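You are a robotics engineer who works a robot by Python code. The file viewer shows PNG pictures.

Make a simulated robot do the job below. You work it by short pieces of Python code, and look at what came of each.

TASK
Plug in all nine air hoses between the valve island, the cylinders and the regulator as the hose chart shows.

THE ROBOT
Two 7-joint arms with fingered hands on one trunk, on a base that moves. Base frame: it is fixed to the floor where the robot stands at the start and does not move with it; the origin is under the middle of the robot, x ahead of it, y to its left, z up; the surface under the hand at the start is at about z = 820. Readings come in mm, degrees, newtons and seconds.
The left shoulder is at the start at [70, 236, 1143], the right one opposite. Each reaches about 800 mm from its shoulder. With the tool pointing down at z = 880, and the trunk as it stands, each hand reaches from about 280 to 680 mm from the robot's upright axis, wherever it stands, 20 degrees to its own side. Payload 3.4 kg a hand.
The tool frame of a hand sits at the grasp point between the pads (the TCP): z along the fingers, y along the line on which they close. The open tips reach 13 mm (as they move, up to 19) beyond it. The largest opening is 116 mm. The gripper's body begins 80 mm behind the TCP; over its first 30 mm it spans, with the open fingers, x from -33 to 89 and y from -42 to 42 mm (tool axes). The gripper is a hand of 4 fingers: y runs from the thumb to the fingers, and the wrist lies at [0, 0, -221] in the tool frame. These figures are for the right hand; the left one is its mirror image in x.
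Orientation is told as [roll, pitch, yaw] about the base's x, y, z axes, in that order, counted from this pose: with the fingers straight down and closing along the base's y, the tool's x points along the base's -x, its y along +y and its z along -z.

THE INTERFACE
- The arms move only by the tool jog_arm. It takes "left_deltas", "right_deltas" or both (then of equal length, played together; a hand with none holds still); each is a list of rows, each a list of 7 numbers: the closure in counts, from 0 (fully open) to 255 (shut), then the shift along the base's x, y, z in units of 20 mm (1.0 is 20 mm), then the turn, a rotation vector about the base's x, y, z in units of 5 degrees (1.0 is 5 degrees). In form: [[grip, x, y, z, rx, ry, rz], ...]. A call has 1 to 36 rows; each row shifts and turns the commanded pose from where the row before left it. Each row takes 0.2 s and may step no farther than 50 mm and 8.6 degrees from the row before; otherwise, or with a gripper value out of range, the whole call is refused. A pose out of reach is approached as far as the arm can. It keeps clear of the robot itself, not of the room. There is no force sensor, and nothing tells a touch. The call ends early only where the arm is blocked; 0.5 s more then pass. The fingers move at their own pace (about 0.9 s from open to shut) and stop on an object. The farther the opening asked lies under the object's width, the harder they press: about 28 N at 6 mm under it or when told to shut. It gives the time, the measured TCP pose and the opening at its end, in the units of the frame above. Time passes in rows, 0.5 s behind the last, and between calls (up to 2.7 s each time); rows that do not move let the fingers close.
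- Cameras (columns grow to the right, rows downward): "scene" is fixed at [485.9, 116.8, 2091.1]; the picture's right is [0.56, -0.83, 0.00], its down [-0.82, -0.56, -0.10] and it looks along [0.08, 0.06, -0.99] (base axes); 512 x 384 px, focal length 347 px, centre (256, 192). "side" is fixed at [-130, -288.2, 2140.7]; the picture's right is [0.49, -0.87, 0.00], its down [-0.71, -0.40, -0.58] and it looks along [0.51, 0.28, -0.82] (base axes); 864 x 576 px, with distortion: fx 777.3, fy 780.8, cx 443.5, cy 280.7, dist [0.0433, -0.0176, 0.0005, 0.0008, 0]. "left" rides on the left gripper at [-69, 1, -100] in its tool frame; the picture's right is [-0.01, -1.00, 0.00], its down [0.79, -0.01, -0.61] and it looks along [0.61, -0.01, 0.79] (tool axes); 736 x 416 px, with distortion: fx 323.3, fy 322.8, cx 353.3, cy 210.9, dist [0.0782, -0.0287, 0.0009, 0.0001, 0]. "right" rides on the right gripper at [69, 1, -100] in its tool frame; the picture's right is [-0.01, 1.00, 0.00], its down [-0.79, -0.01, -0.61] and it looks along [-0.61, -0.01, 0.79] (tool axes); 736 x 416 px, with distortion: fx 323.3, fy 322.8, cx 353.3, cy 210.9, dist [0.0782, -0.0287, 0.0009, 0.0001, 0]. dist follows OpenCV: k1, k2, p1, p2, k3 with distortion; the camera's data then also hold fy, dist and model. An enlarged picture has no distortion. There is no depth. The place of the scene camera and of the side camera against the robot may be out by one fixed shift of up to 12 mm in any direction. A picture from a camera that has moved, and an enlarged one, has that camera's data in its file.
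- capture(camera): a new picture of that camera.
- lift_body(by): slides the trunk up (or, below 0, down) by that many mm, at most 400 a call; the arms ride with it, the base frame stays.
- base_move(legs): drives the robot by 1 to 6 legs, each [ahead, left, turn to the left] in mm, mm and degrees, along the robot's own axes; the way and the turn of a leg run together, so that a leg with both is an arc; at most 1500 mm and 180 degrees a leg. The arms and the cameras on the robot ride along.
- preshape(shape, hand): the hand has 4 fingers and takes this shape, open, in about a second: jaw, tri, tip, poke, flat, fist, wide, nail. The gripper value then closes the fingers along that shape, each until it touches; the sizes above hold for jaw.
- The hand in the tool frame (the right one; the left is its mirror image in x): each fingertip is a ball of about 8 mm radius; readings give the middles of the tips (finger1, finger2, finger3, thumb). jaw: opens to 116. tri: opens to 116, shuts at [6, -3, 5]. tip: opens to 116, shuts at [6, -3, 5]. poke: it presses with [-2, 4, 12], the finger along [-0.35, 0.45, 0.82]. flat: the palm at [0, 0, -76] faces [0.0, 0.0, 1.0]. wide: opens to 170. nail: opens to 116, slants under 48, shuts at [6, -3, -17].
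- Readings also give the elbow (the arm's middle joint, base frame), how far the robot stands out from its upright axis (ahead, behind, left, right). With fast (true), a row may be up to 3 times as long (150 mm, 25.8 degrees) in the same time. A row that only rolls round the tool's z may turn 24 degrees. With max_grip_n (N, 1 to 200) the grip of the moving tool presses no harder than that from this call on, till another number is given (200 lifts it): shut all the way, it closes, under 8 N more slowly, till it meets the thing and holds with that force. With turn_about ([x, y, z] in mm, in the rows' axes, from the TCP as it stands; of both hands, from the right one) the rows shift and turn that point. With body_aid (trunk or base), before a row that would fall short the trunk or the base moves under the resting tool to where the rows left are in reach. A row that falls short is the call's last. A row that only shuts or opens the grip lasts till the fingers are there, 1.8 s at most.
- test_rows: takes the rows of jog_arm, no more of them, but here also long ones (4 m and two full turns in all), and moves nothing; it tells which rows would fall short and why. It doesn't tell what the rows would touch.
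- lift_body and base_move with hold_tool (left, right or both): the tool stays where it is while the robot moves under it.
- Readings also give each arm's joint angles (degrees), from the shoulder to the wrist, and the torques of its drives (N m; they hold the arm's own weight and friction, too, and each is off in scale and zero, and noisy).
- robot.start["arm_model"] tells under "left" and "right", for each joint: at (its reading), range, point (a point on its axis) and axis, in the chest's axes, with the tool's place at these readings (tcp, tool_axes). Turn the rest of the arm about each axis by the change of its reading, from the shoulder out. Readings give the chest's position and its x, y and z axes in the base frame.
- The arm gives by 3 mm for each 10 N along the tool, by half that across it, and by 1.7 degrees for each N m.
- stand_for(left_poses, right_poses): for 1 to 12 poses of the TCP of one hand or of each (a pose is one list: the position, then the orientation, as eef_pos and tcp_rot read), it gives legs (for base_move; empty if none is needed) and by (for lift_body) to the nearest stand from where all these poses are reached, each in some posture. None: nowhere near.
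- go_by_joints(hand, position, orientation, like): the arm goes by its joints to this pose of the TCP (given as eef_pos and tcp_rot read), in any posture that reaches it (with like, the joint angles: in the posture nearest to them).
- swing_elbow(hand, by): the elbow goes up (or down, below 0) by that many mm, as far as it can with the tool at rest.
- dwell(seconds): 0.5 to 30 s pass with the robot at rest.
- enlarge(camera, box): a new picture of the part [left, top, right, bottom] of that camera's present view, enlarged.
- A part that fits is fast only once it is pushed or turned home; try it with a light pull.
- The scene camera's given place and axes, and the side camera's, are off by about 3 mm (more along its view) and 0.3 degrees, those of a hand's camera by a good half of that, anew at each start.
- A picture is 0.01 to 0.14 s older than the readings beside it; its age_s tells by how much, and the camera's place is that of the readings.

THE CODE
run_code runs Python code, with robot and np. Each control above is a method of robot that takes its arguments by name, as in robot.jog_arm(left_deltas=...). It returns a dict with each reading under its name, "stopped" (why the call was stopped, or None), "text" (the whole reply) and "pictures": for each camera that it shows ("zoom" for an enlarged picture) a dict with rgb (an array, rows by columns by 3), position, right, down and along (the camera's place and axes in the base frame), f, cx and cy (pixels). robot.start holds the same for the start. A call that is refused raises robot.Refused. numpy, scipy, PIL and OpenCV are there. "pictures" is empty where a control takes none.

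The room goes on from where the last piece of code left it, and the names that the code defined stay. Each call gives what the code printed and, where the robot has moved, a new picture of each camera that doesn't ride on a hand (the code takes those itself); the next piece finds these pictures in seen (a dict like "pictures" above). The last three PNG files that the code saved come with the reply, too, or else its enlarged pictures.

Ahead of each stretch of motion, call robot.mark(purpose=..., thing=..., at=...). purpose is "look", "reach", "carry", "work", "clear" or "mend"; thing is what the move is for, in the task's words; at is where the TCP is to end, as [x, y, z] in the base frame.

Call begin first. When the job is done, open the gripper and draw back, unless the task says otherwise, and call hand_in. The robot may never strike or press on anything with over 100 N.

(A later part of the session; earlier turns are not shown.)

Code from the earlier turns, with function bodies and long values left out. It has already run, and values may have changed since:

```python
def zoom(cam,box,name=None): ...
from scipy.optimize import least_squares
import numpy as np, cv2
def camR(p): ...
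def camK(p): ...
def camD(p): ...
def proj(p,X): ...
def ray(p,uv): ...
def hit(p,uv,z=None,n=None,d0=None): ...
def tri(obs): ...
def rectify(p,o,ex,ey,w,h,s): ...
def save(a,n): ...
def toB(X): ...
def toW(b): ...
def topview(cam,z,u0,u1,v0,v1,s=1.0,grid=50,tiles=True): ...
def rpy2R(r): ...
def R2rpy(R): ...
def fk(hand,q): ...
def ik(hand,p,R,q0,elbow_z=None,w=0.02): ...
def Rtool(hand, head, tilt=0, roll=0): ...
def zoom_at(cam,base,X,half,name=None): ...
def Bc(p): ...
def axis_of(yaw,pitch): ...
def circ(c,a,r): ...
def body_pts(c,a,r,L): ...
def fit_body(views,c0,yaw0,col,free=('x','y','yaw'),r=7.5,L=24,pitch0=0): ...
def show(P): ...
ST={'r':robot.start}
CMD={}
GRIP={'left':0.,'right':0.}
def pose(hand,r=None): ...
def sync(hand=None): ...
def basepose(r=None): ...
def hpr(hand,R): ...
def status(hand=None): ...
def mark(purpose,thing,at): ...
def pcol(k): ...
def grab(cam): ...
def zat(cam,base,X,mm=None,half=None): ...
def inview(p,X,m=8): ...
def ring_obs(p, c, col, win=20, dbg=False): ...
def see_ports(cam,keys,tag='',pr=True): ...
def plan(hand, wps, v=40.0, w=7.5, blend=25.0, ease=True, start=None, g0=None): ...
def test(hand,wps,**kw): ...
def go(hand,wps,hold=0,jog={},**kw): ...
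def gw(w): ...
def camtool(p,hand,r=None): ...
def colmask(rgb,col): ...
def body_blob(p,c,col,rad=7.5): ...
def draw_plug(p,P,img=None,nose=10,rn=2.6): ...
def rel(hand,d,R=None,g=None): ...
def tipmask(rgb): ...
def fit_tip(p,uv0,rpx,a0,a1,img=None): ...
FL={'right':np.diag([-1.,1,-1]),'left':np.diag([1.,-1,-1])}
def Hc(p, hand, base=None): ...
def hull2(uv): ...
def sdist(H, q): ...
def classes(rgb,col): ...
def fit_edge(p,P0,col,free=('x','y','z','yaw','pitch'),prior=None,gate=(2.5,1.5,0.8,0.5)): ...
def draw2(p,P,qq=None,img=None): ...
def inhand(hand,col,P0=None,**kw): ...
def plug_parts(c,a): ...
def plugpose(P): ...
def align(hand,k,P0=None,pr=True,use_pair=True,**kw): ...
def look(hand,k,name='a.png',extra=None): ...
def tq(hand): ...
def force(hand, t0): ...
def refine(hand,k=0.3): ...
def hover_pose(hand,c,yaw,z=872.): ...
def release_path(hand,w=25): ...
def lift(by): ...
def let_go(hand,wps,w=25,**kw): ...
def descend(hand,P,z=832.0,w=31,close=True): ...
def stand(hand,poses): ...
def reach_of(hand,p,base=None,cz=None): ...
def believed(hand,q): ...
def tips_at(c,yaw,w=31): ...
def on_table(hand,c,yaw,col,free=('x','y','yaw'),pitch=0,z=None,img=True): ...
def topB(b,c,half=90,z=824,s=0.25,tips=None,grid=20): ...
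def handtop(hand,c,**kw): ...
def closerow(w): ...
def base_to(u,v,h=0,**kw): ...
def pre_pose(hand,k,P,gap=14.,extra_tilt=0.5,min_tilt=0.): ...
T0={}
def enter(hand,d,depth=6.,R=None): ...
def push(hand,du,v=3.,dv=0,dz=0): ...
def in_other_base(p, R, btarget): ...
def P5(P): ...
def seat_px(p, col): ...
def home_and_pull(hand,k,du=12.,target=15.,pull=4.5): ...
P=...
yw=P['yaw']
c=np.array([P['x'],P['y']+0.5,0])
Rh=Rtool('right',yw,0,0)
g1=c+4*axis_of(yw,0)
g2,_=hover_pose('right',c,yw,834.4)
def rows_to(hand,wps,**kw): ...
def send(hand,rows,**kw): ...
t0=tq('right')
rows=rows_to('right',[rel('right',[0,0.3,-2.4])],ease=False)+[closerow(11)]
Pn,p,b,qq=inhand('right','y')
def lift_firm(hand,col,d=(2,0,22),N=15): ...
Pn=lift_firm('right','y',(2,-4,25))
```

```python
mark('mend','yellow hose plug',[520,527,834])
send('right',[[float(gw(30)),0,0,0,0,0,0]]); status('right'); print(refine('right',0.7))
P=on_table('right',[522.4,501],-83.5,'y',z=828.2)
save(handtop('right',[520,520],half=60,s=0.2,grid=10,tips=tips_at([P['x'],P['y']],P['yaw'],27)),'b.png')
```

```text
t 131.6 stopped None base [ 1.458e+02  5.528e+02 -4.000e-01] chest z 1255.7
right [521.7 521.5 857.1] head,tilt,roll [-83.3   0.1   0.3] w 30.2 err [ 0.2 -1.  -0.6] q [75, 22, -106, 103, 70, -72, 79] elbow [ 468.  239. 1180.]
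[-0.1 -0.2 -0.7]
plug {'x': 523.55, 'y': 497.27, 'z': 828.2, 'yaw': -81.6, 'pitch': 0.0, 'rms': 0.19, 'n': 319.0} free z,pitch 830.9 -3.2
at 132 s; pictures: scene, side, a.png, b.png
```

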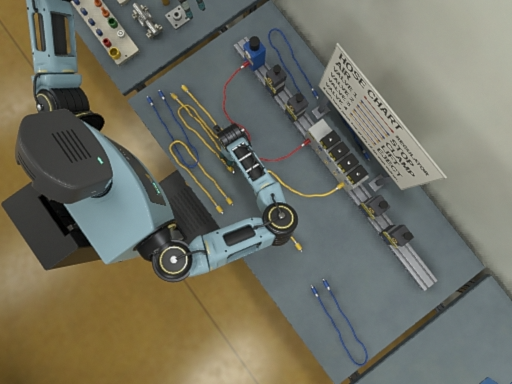

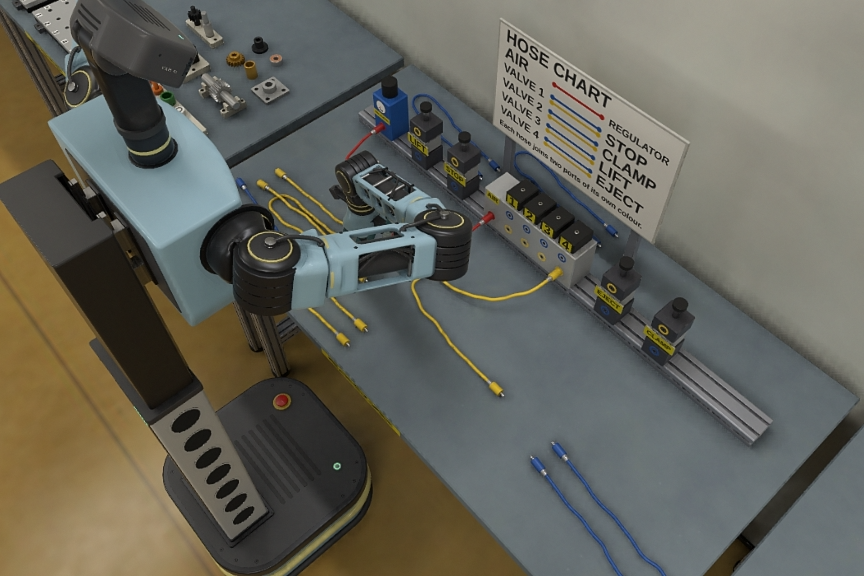

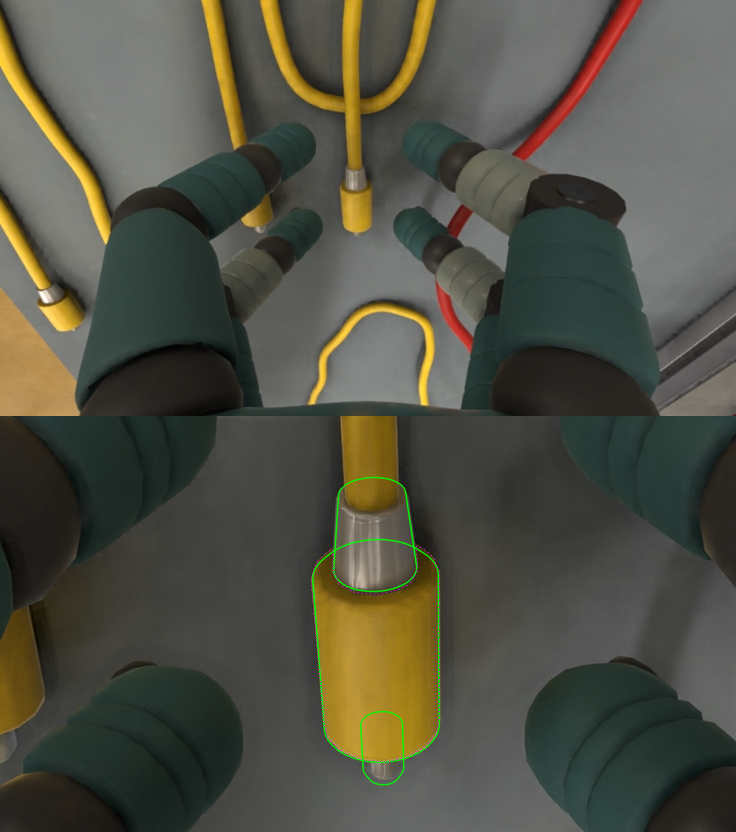

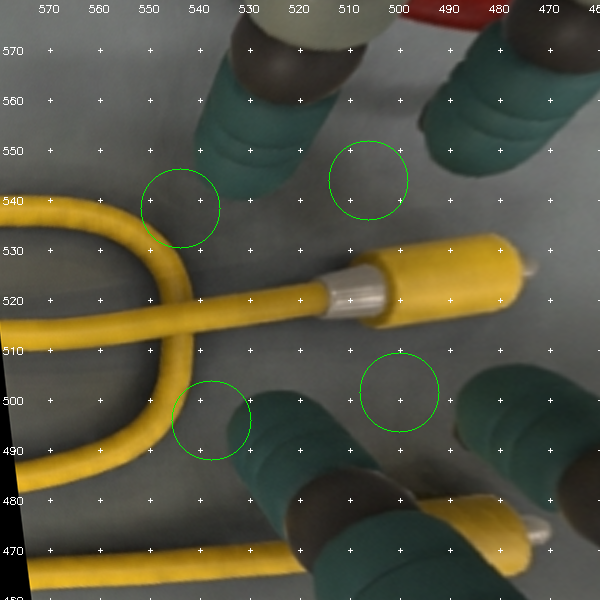

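```python
yw=P['yaw']; a=axis_of(yw,0); g,Rg=hover_pose('right',[P['x'],P['y']+0.8],yw,833.3)
t0=tq('right')
rows=rows_to('right',[(g+6*a+[0,0,9],Rg,gw(22)),(g+6*a,Rg)],v=10,ease=False,blend=2)+rows_to('right',[(g-9*a,Rg)],v=6,ease=False)+rows_to('right',[(g,Rg)],v=6,ease=False)
send('right',rows); status('right'); print(refine('right',0.0),force('right',t0))
Pn,p,b,qq=inhand('right','y'); print(show(Pn))
save(np.vstack([b['rgb'],draw2(p,Pn,qq)]),'a.png')
```

```text
t 133.9 stopped None base [ 1.457e+02  5.529e+02 -4.000e-01] chest z 1255.7
right [521.5 523.1 833.8] head,tilt,roll [-81.5   0.2   0.3] w 22.0 err [1.6 0.3 0.5] q [72, 21, -107, 100, 68, -71, 76] elbow [ 466.  243. 1169.]
[0.9 0.3 1. ] [-0.  -0.8 -0.1]
{'x': 23.8, 'y': -0.79, 'z': -4.78, 'yaw': -1.3, 'pitch': -2.85, 'rms': 0.12, 'n': 365.0}
at 134 s; pictures: scene, side, a.png
```

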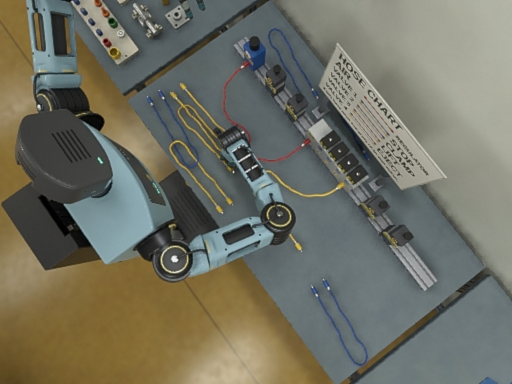

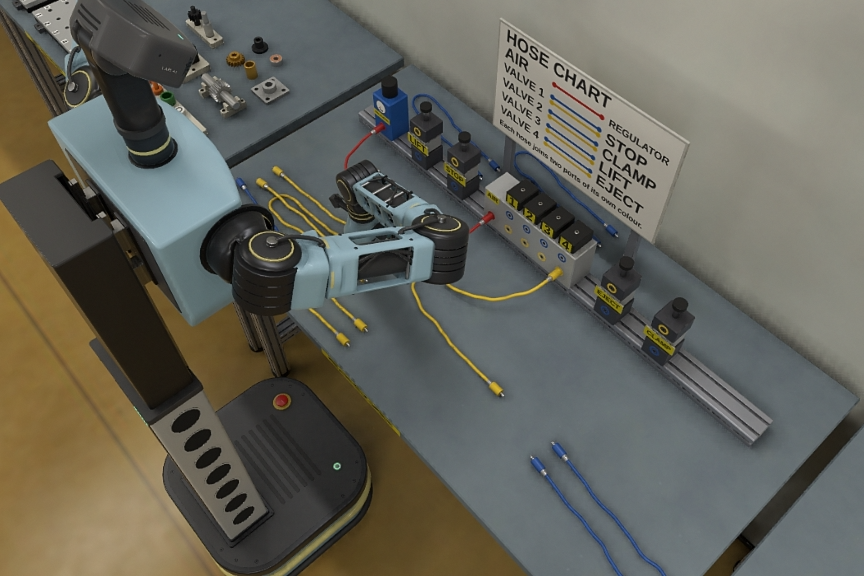

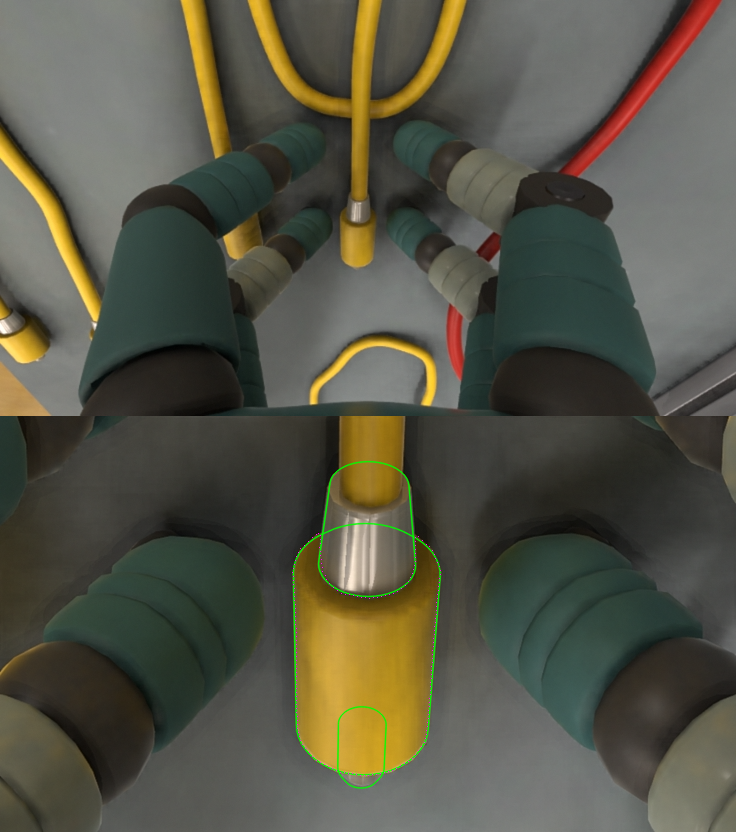

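```python
send('right',[[255.,0,0,0,0,0,0]],max_grip_n=7); print(ST['r']['t'],ST['r']['right_fingertips'],force('right',t0))
Pa,p,b,qq=inhand('right','y'); print(show(Pa)); im1=draw2(p,Pa,qq)
mark('carry','yellow hose plug',[696,352,889])
send('right',rows_to('right',[rel('right',[0,0,8]),rel('right',[4,-8,28])],v=9,ease=False)); print(ST['r']['t'],ST['r']['right_fingertips'])
Pn,p,b,qq=inhand('right','y'); print(show(Pn))
save(np.vstack([im1,draw2(p,Pn,qq),b['rgb']]),'a.png')
```

```text
135.4 [[19.3, 8.2, 6.3], [-18.5, 13.1, 3.9], [-18.8, -13.4, 4.2], [18.1, -9.5, 5.5]] [ 1.   0.7 -2.9]
{'x': 23.02, 'y': 0.1, 'z': -5.45, 'yaw': 1.02, 'pitch': -1.94, 'rms': 0.15, 'n': 279.0}
137.4 [[19.3, 8.2, 6.3], [-18.5, 13.1, 3.9], [-19.2, -12.3, 4.6], [18.1, -9.5, 5.5]]
{'x': 23.71, 'y': 0.23, 'z': -6.36, 'yaw': 1.03, 'pitch': -2.42, 'rms': 0.14, 'n': 265.0}
at 137 s; pictures: scene, side, a.png
```

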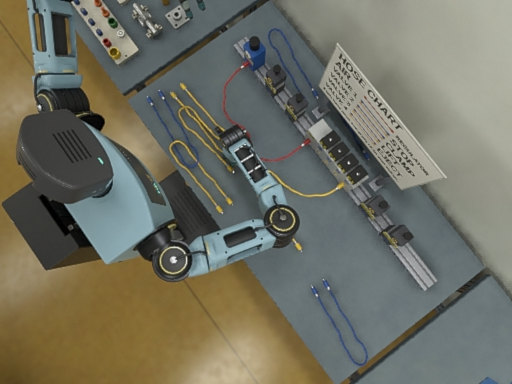

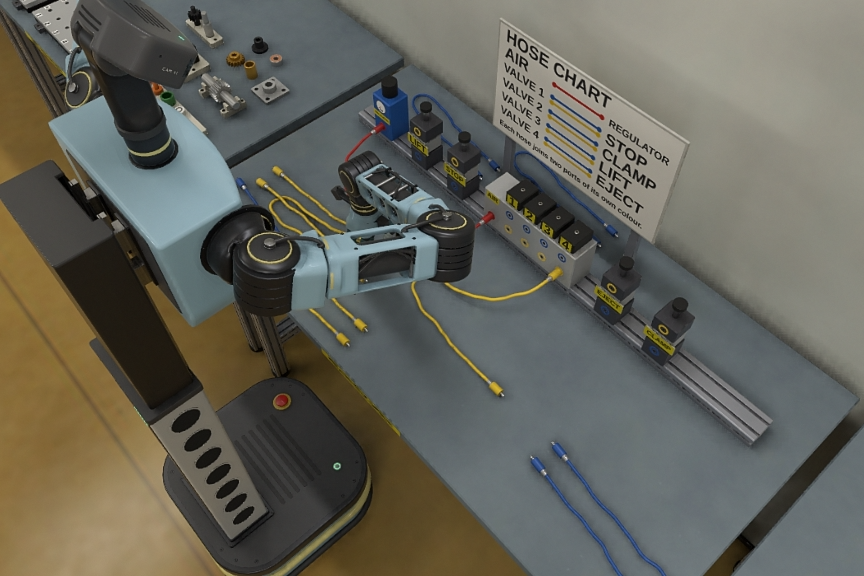

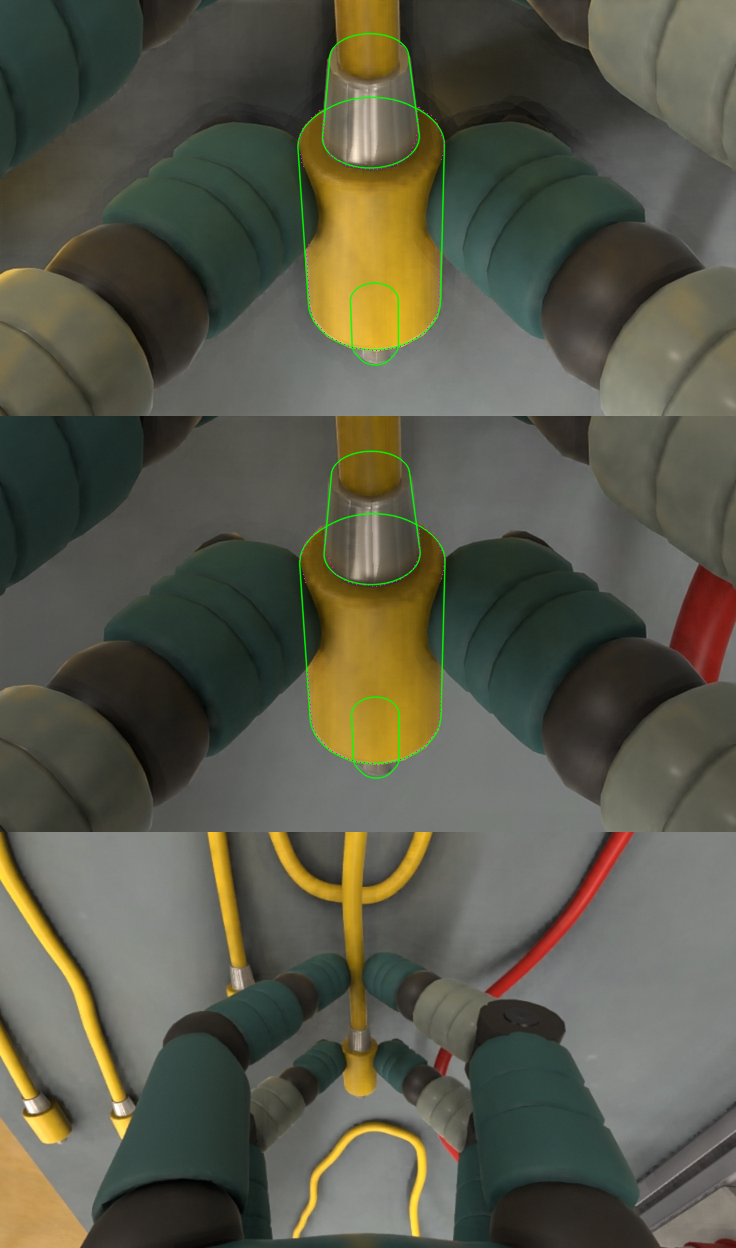

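```python
pp,pR=pre_pose('right','y1',Pn,min_tilt=1.5); print(pp)
wps=[([575,440,935],Rtool('right',-55,1)),(pp+[-35,-2,32],pR),(pp,pR)]
r=test('right',wps,v=34)
if 'every row' in r['text']:
    go('right',wps,v=34,blend=20); status('right'); print(refine('right',0.2),ST['r']['right_fingertips'])
    A=align('right','y1',P0=P5(Pn))
    save(np.vstack([A['full'],A['img']]),'a.png')
```

```text
[695.50062329 352.20016868 888.46243585]
14 rows: every row is in reach
right fingertips at the last pose, as now bent (base frame): [[758.0, 121.0, 882.0], [795.0, 112.0, 886.0], [787.0, 88.0, 886.0], [753.0, 103.0, 882.0]]
t 140.9 stopped None base [ 1.458e+02  5.528e+02 -4.000e-01] chest z 1255.0
right [697.3 352.5 891.7] head,tilt,roll [-1.3  2.9  0.1] w 2.4 err [1.8 0.3 3.2] q [82, 36, -104, 77, 86, -68, -45] elbow [ 451.  185. 1215.]
[1.3 0.6 3.4] [[19.3, 8.2, 6.3], [-18.5, 13.1, 3.9], [-19.2, -12.3, 4.6], [18.1, -9.5, 5.5]]
plug {'x': 23.81, 'y': 0.3, 'z': -6.87, 'yaw': 1.43, 'pitch': -3.52, 'rms': 0.15, 'n': 224.0} axis yaw,pitch [ 0.1 -0.7]
at 141 s; pictures: scene, side, a.png
```

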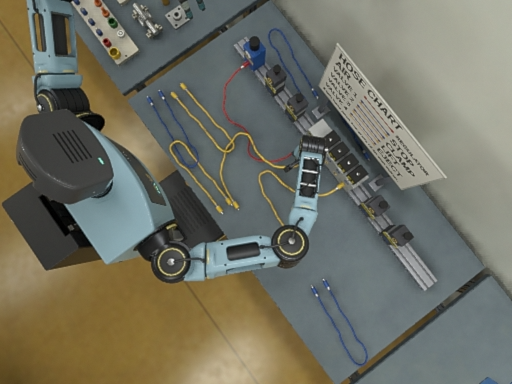

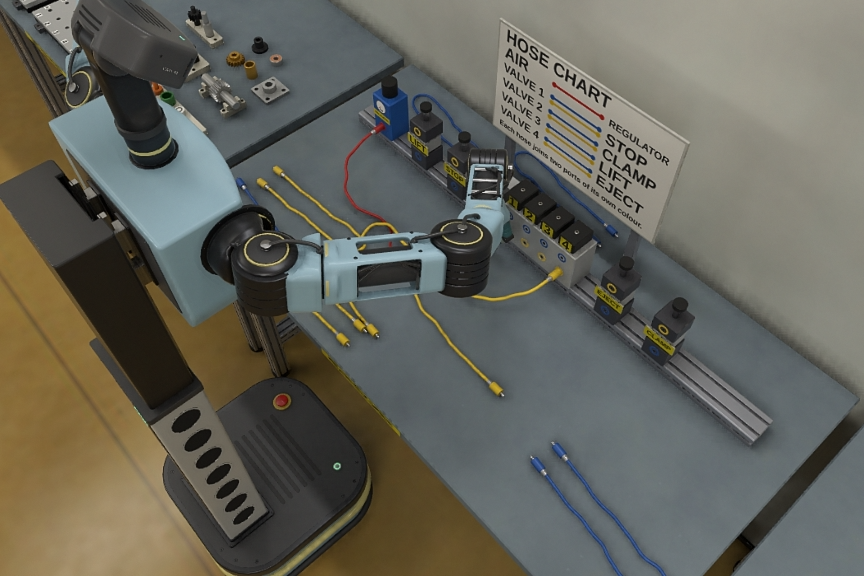

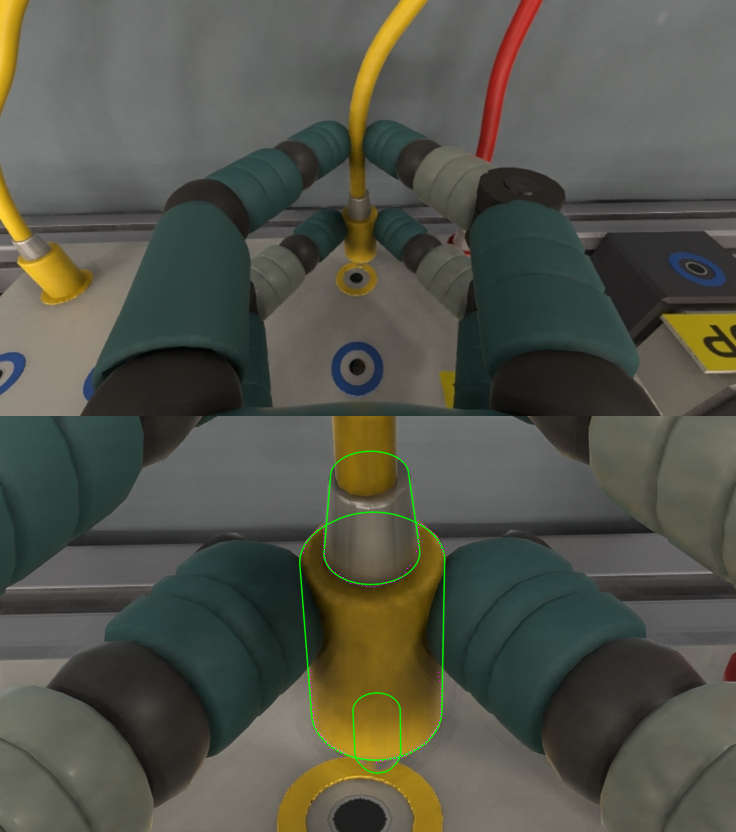

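```python
def ring_obs(p,c,col,win=20,dbg=False):
    s=0.1; n=int(2*win/s); o=c+np.array([0,win,win])
    im=rectify(p,o,[0,-1,0],[0,0,-1],n,n,s)
    m=colmask(cv2.GaussianBlur(im,(0,0),1),col).astype(np.float32)
    yy,xx=np.mgrid[-130:131,-130:131]; rr=np.hypot(xx,yy)*s
    K=np.where((rr>7.5)&(rr<10),1.,0)-np.where(rr<6,1.2,0)-np.where((rr>11.2)&(rr<13),0.8,0)
    sc=cv2.filter2D(m,-1,K.astype(np.float32),borderType=cv2.BORDER_CONSTANT); iy,ix=np.unravel_index(sc.argmax(),sc.shape)
    c0=np.array([ix,iy],float); pts=[]; ts=np.arange(8.6,12.5,0.05)/s
    for a in np.radians(np.arange(0,360,3)):
        q=c0+ts[:,None]*[np.cos(a),np.sin(a)]
        v=cv2.remap(m,q[:,0].astype(np.float32)[None],q[:,1].astype(np.float32)[None],cv2.INTER_LINEAR)[0]
        if v[0]>0.5 and v[-1]<0.5: pts.append(q[np.nonzero(v>0.5)[0][-1]]*s)
    if len(pts)<30: return None
    pts=np.array(pts); f=lambda v:np.linalg.norm(pts-v[:2],axis=1)-v[2]
    r=least_squares(f,[*(c0*s),10.5],loss='cauchy',f_scale=0.1); v=r.x; cov=(np.abs(r.fun)<0.25).sum()/120
    d=dict(X=o+np.array([0,-v[0],-v[1]]),r=v[2],cov=cov,cam=p['position'].copy())
    if dbg: d['im']=cv2.circle(im.copy(),(int(v[0]/s),int(v[1]/s)),int(v[2]/s),(0,255,0),1)
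    return d
A=align('right','y1',P0=P5(Pn)); print(A['cam'],pose('right')[0])
save(A['ring']['im'],'a.png')
save(topview('scene',828,300,800,150,950,0.7,tiles=4),'b.png')
```

```text
plug {'x': 23.82, 'y': 0.29, 'z': -6.9, 'yaw': 1.44, 'pitch': -3.47, 'rms': 0.15, 'n': 226.0} axis yaw,pitch [ 0.2 -0.6]
ring [754.5 353.1 886. ] r 10.53 cov 0.88 scale 1.0055 port-nose [13.28 -2.5  -1.81]
[622.21116683 355.64837111 989.6       ] [697.31803455 352.53093295 891.7       ]
at 141 s; pictures: a.png, b.png
```

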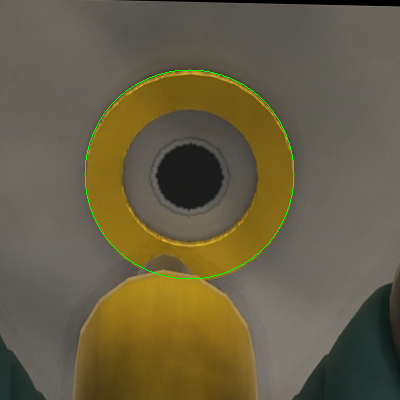

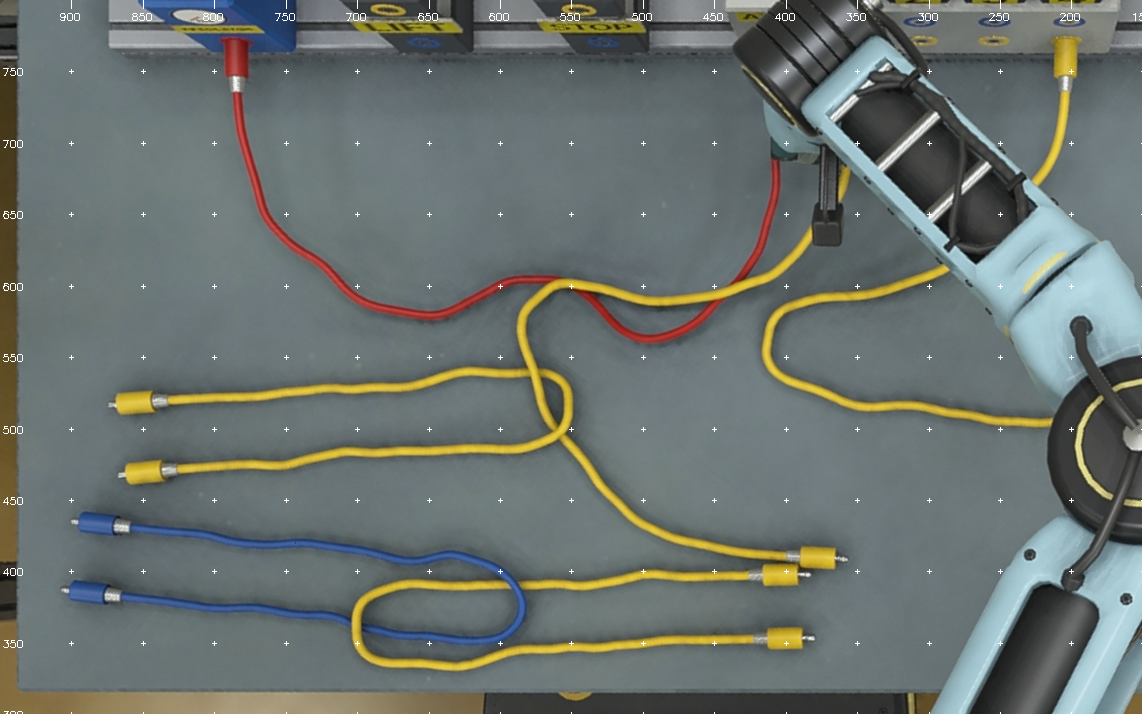

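```python
mark('work','yellow hose plug into valve 1',[721,350,890])
enter('right',[13.3,-2.5,-1.6],depth=6.5)
p1,b=look('right','y1 in')
```

```text
t 142.4 stopped None base [ 1.457e+02  5.529e+02 -5.000e-01] chest z 1254.3
right [714.  349.6 888.8] head,tilt,roll [-1.2  2.8  0.2] w 2.4 err [-1.6 -0.2  1.3] q [81, 32, -103, 70, 87, -68, -50] elbow [ 457.  194. 1211.]
[[19.3, 8.2, 6.3], [-18.5, 13.1, 3.9], [-19.2, -12.3, 4.6], [18.1, -9.5, 5.5]] F [5.  0.4 0.6]
at 142 s; pictures: scene, side, a.png
```

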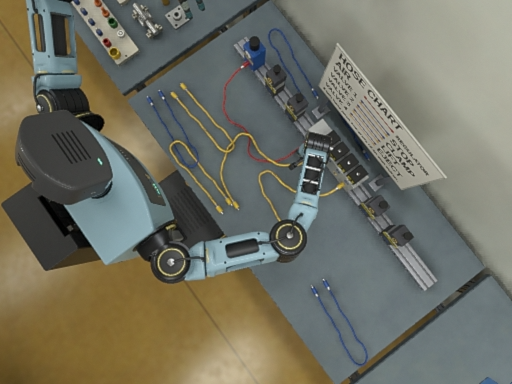

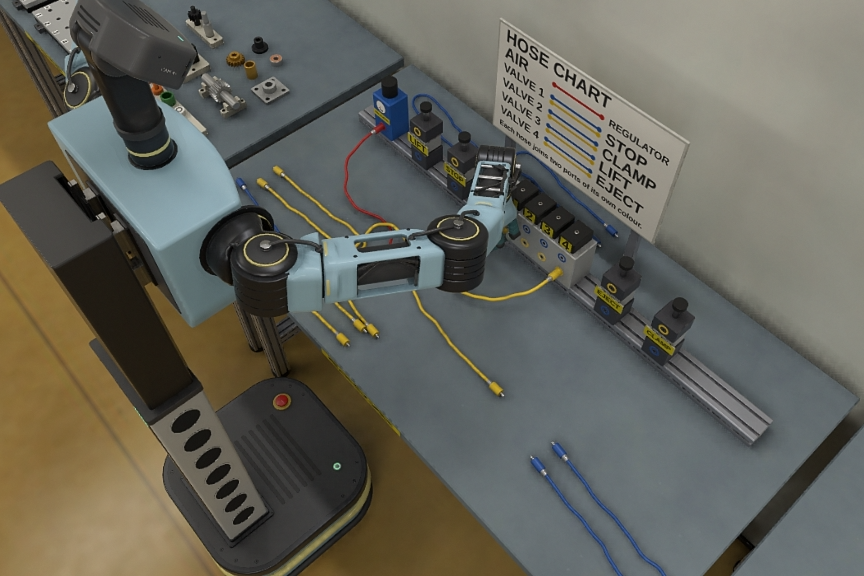

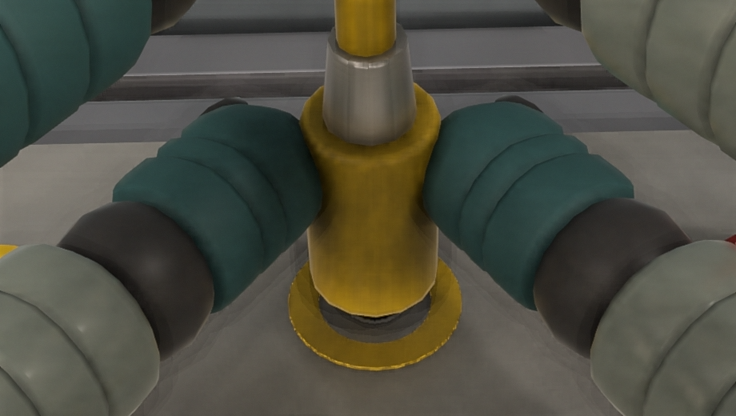

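```python
def home_and_pull(hand,k,du=12.,target=15.,pull=4.5,N=13,dz=-0.5,kk=1.55):
    rows=rows_to(hand,[rel(hand,[du,0,dz])],v=3.2,ease=False); send(hand,rows,max_grip_n=N)
    F=force(hand,T0[hand]); print('home F',F,pose(hand)[0].round(1))
    if F[0]<target-2.0:
        F=push(hand,min(3.5,(target-F[0])/1.4))
    p2,b=look(hand,k+' home')
    F=push(hand,-(F[0]+pull)/kk,v=5)
    p3,b=look(hand,k+' pull',extra=p2['rgb']); print(ST['r'][hand+'_fingertips'])
home_and_pull('right','y1')
```

```text
home F [19.3 -1.1  0.5] [721.  350.3 889.2]
push -15.35483870967742 F [-9.9 -1.6  2. ] tcp [715.6 349.3 887.8] None
[[19.3, 8.2, 6.3], [-18.5, 13.1, 3.9], [-19.2, -12.3, 4.6], [18.6, -9.6, 5.8]]
at 145 s; pictures: scene, side, a.png
```

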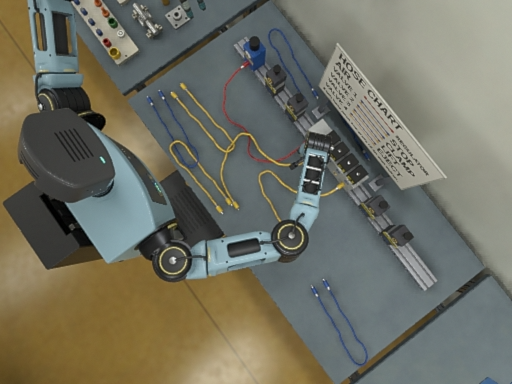

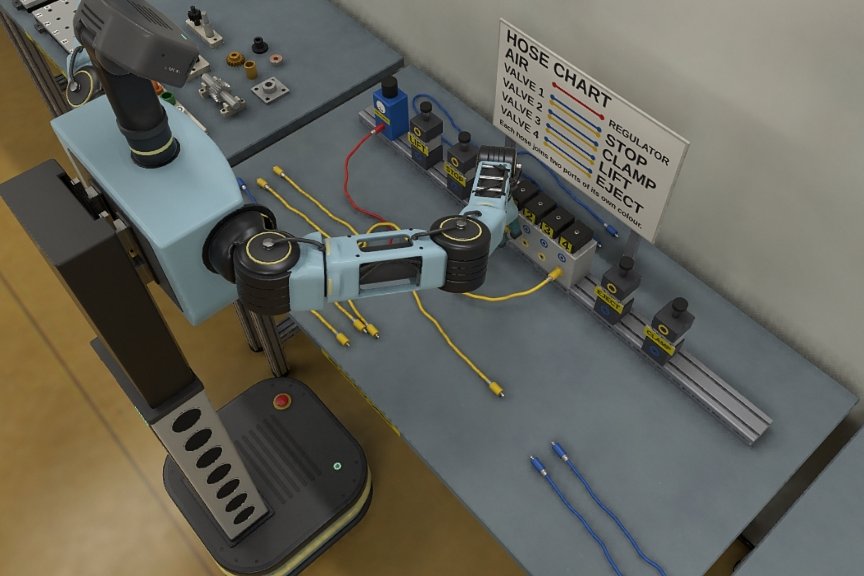

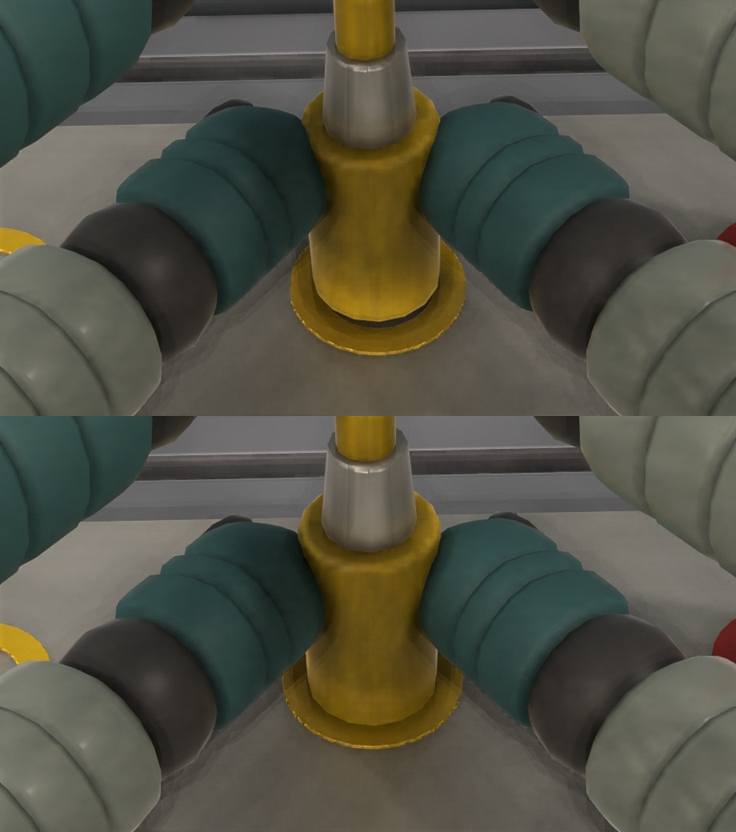

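```python
F=push('right',14.3,v=4); p2,b=look('right','y1 home')
F=push('right',-(F[0]+3.0)/2.2,v=5); p3,b=look('right','y1 pull',extra=p2['rgb'])
```

```text
push 14.3 F [14.2 -1.9  0.1] tcp [720.4 349.3 888.1] None
push -7.8181818181818175 F [ 3.1 -0.8  1.9] tcp [720.4 350.9 888.1] None
at 147 s; pictures: scene, side, a.png
```

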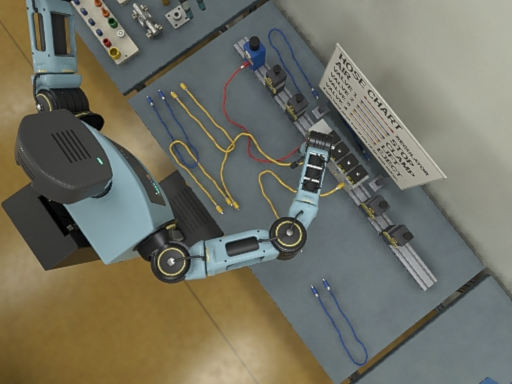

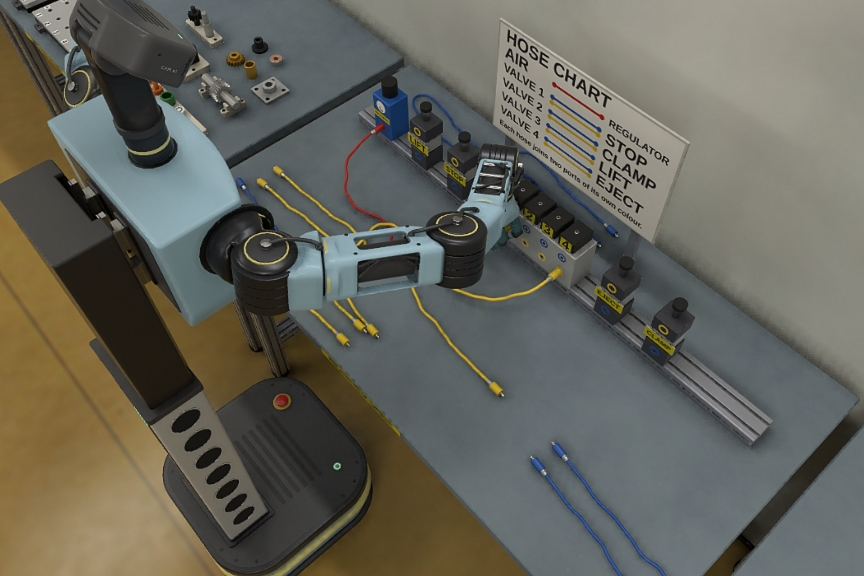

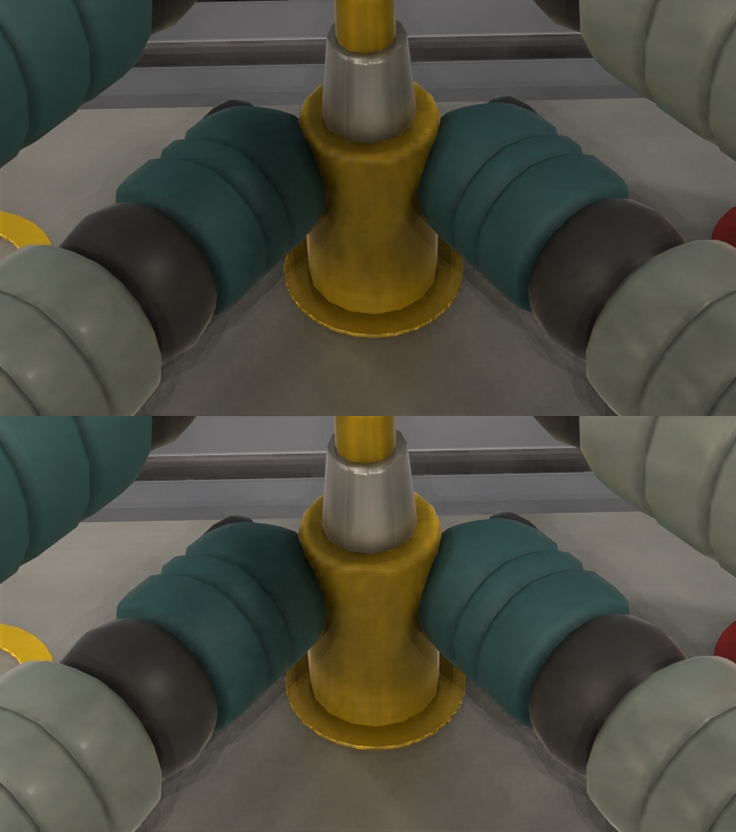

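```python
F=push('right',-3.3,v=4); p3,b=look('right','y1 pull',name='b.png')
sc=grab('scene'); c=np.array([353,402,828.]); pc=zat('scene',sc,c+[10,10,0],half=42)
Pq=fit_body([pc],c,-89,'y',('x','y','yaw'),r=7.5,L=23.7); print(show(Pq))
def hover(hand,c,yaw,col,via,z=858.,w=28,v=38,release=True,thing=None,back=0,**kw):
    g,Rh=hover_pose(hand,c,yaw,z); g=g+back*axis_of(yaw,0); p0,Rc=CMD[hand]
    wps=([(p0+[-8,0,20],Rc,gw(27))] if release else [])+[(np.array(q[0],float),q[1] if len(q)>1 else Rh,gw(w)) for q in via]+[(g,Rh,gw(w))]
    r=test(hand,wps,v=v,blend=15)
    if 'every row' not in r['text']: return None
    mark('reach',thing or {'y':'yellow','b':'blue','r':'red'}[col]+' hose plug',g)
    (let_go if release else go)(hand,wps,v=v,blend=15); status(hand); print(refine(hand,0.6))
    return on_table(hand,c,yaw,col,**kw)
if -7<F[0]<0:
    P=hover('right',[Pq['x'],Pq['y']],Pq['yaw'],'y',[([650,360,935],CMD['right'][1]),([430,425,895],)])
```

```text
push -3.3 F [-3.5 -2.2  3.3] tcp [719.2 349.9 888.4] None
{'x': 353.61, 'y': 400.37, 'z': 828.0, 'yaw': -88.89, 'pitch': 0.0, 'r': 7.5, 'L': 23.7, 'rms': 0.35}
18 rows: every row is in reach
right fingertips at the last pose, as now bent (base frame): [[488.0, 301.0, 852.0], [480.0, 264.0, 854.0], [456.0, 272.0, 854.0], [469.0, 307.0, 852.0]]
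t 152.7 stopped None base [ 1.458e+02  5.528e+02 -4.000e-01] chest z 1255.4
right [356.  424.7 859.9] head,tilt,roll [-88.8  -0.    0.2] w 28.3 err [ 2.9 -0.7  1.9] q [67, 47, -117, 142, 45, -78, 102] elbow [ 398.  133. 1166.]
[ 2.4 -0.9  1.7]
plug {'x': 353.33, 'y': 400.4, 'z': 828.0, 'yaw': -89.08, 'pitch': 0.0, 'rms': 0.16, 'n': 324.0} free z,pitch 829.7 0.5
at 153 s; pictures: scene, side, b.png, a.png
```

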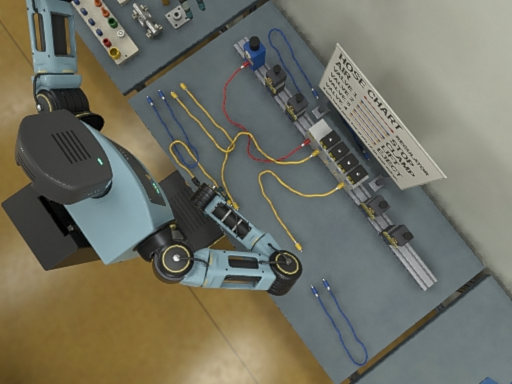

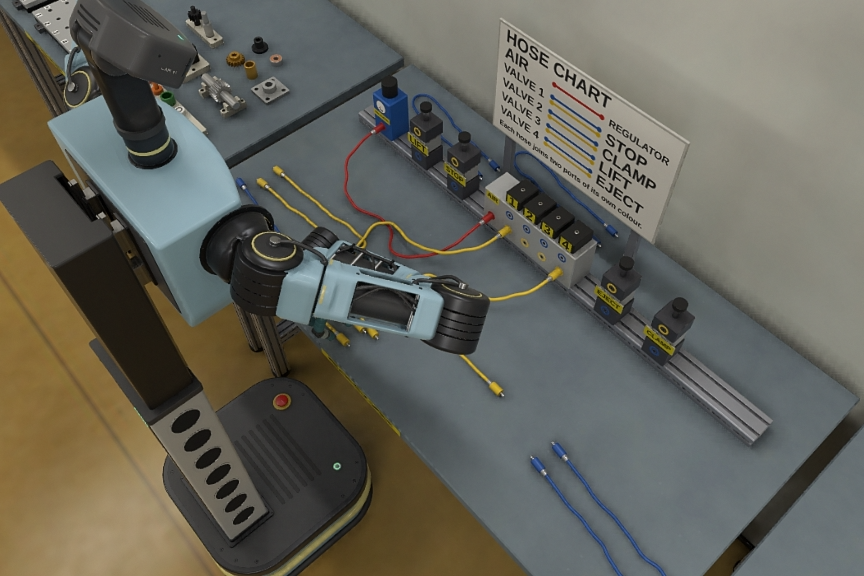

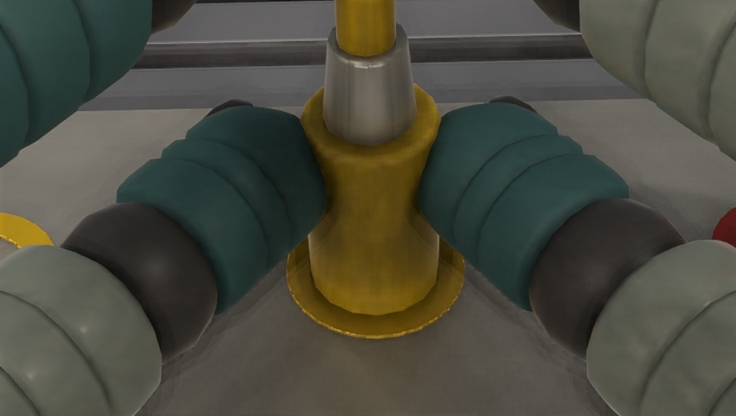

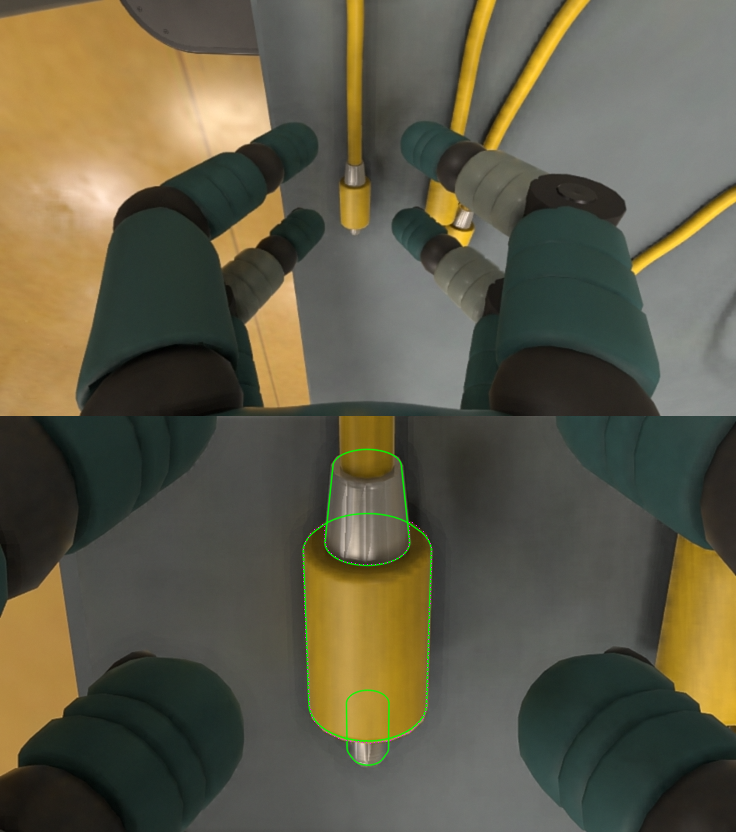

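```python
ZREF={'y':-4.9,'r':-5.7,'b':-5.7}
def zmeas(hand):
    p,R=pose(hand); bb=grab(hand); return (p[2]+(bb['position']-R@np.array([69. if hand=='right' else -69.,1,-101.2]))[2])/2
def down(hand,P,col,z=833.6,w=24,yaw=None):
    g,Rg=hover_pose(hand,[P['x'],P['y']],P['yaw'] if yaw is None else yaw,z); T0[hand]=tq(hand)
    send(hand,rows_to(hand,[(g+[0,0,13],Rg,gw(w)),(g,Rg)],v=11,ease=False,blend=4))
    return check_down(hand,col)
def check_down(hand,col):
    Pn,p,b,qq=inhand(hand,col); zr=zmeas(hand); F=force(hand,T0[hand])
    print('down',show(Pn),'z',round(zr,1),'F',F); save(np.vstack([b['rgb'],draw2(p,Pn,qq)]),'a.png')
    Pn['dz']=0.5*(Pn['z']-ZREF[col])+0.5*(834.0-zr); Pn['Fz']=F[2]; return Pn
def pinch(hand,Pd,col,d=(0,0,26),N=7,tol=0.8):
    M=CMD[hand][1]@FL[hand]; corr=np.zeros(3)
    if abs(Pd['y'])>1.5: corr[1]=Pd['y']
    xe=Pd['x']+0.87*(Pd['z']-ZREF[col]-Pd['dz'])-24.0
    if abs(xe)>1.5: corr[0]=xe
    if Pd['dz']<-tol and Pd['Fz']>-3.5: corr[2]=Pd['dz']
    if Pd['Fz']<-4.5: corr[2]=0.8
    rows=rows_to(hand,[rel(hand,M@corr)],ease=False) if corr.any() else []
    print('corr',corr.round(1))
    send(hand,rows+[[255.,0,0,0,0,0,0]],max_grip_n=N); print('closed',ST['r'][hand+'_fingertips'],force(hand,T0[hand]))
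    Pa,p,b,qq=inhand(hand,col); print(show(Pa)); im1=draw2(p,Pa,qq)
    if not(Pa['rms']<0.25 and Pa['n']>150 and Pa['z']>-9): save(np.vstack([b['rgb'],im1]),'a.png'); return None
    robot.mark(purpose='carry',thing={'y':'yellow','b':'blue','r':'red'}[col]+' hose plug',at=[float(x) for x in toW(CMD[hand][0]+d)])
    send(hand,rows_to(hand,[rel(hand,[0,0,8]),rel(hand,d)],v=10,ease=False)); print('lifted',ST['r'][hand+'_fingertips'])
    Pn,p,b,qq=inhand(hand,col); print(show(Pn))
    save(np.vstack([b['rgb'],draw2(p,Pn,qq)]),'a.png'); return Pn
Pd=down('right',P,'y')
if Pd['rms']<0.22 and abs(Pd['y'])<4: Pn=pinch('right',Pd,'y',d=(12,0,27))
```

```text
down {'x': 24.46, 'y': 1.45, 'z': -4.92, 'yaw': 0.06, 'pitch': 1.34, 'rms': 0.1, 'n': 365.0} z 834.4 F [ 0.2 -0.7 -0.9]
corr [0. 0. 0.]
closed [[18.7, 11.4, 4.5], [-19.0, 13.7, 5.7], [-18.8, -16.1, 4.7], [18.0, -10.9, 3.8]] [ 1.2 -0.  -3.6]
{'x': 24.17, 'y': -0.9, 'z': -5.88, 'yaw': -1.94, 'pitch': 2.23, 'rms': 0.14, 'n': 331.0}
lifted [[19.0, 8.8, 5.6], [-19.2, 12.2, 4.2], [-18.7, -13.0, 4.0], [18.3, -8.5, 5.8]]
{'x': 24.31, 'y': -0.7, 'z': -7.12, 'yaw': -2.17, 'pitch': 1.73, 'rms': 0.1, 'n': 243.0}
at 157 s; pictures: scene, side, a.png
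```

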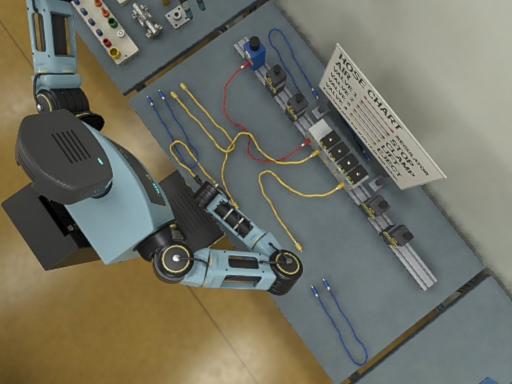

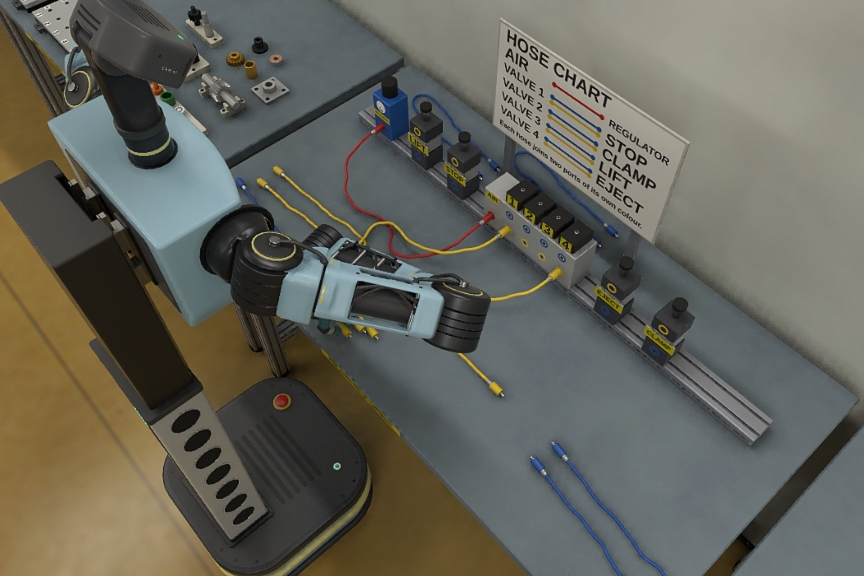

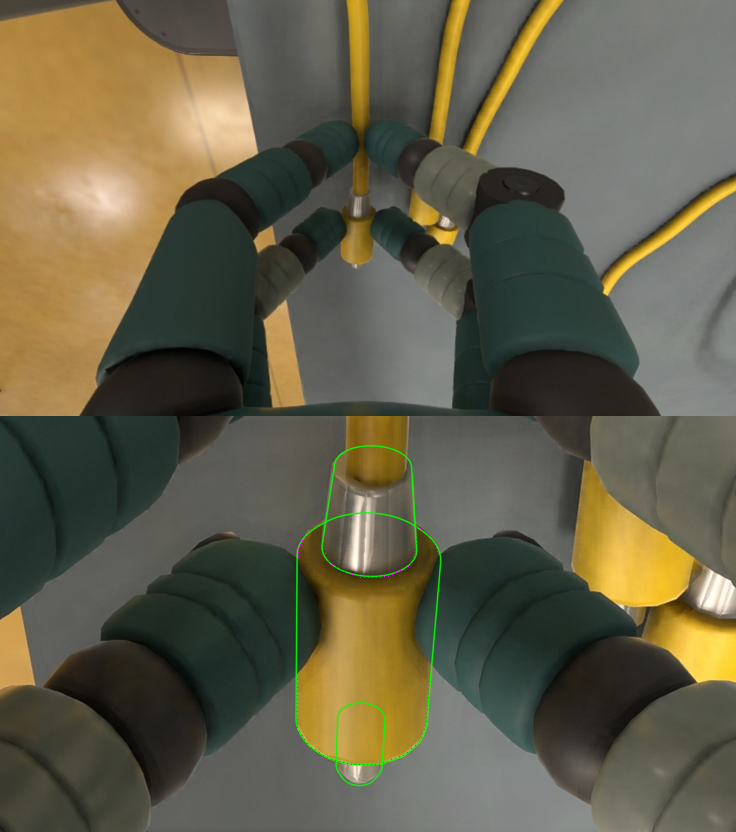

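```python
def carry(hand,k,Pn,via,v=36,min_tilt=1.5,appr=(-35,0,32),gap=15.):
    pp,pR=pre_pose(hand,k,Pn,min_tilt=min_tilt,gap=gap)
    wps=list(via)+[(pp+appr,pR),(pp,pR)]
    r=test(hand,wps,v=v,blend=20)
    if 'every row' not in r['text']: return None
    mark('carry',{'y':'yellow','b':'blue','r':'red'}[pcol(k)]+' hose plug',pp)
    go(hand,wps,v=v,blend=20); status(hand); print(refine(hand,0.3),ST['r'][hand+'_fingertips'])
    A=align(hand,k,P0=P5(Pn)); save(np.vstack([A['full'],A['img']]),'a.png'); return A
A=carry('right','y2',Pn,[([450,440,945],Rtool('right',-80,0)),([570,390,965],Rtool('right',-40,1))])
```

```text
17 rows: every row is in reach
right fingertips at the last pose, as now bent (base frame): [[739.0, 75.0, 881.0], [776.0, 67.0, 884.0], [769.0, 43.0, 884.0], [735.0, 59.0, 881.0]]
t 161.1 stopped None base [ 1.458e+02  5.528e+02 -4.000e-01] chest z 1256.2
right [693.4 302.4 887.2] head,tilt,roll [2.2 1.5 0.2] w 0.0 err [-0.6 -1.3 -1.6] q [81, 41, -103, 76, 87, -68, -56] elbow [ 437.  157. 1214.]
[-0.6 -0.6 -2.4] [[19.0, 8.8, 5.6], [-18.3, 6.4, 1.0], [-18.8, -7.3, 1.4], [19.2, -9.1, 6.0]]
plug {'x': 25.54, 'y': -2.4, 'z': -30.32, 'yaw': -9.88, 'pitch': -53.51, 'rms': 0.22, 'n': 138.0} axis yaw,pitch [ -7.1 -52. ]
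ring [754.5 305.4 884.1] r 10.57 cov 1.0 scale 1.003 port-nose [21.45  1.69 43.16]
at 161 s; pictures: scene, side, a.png
```

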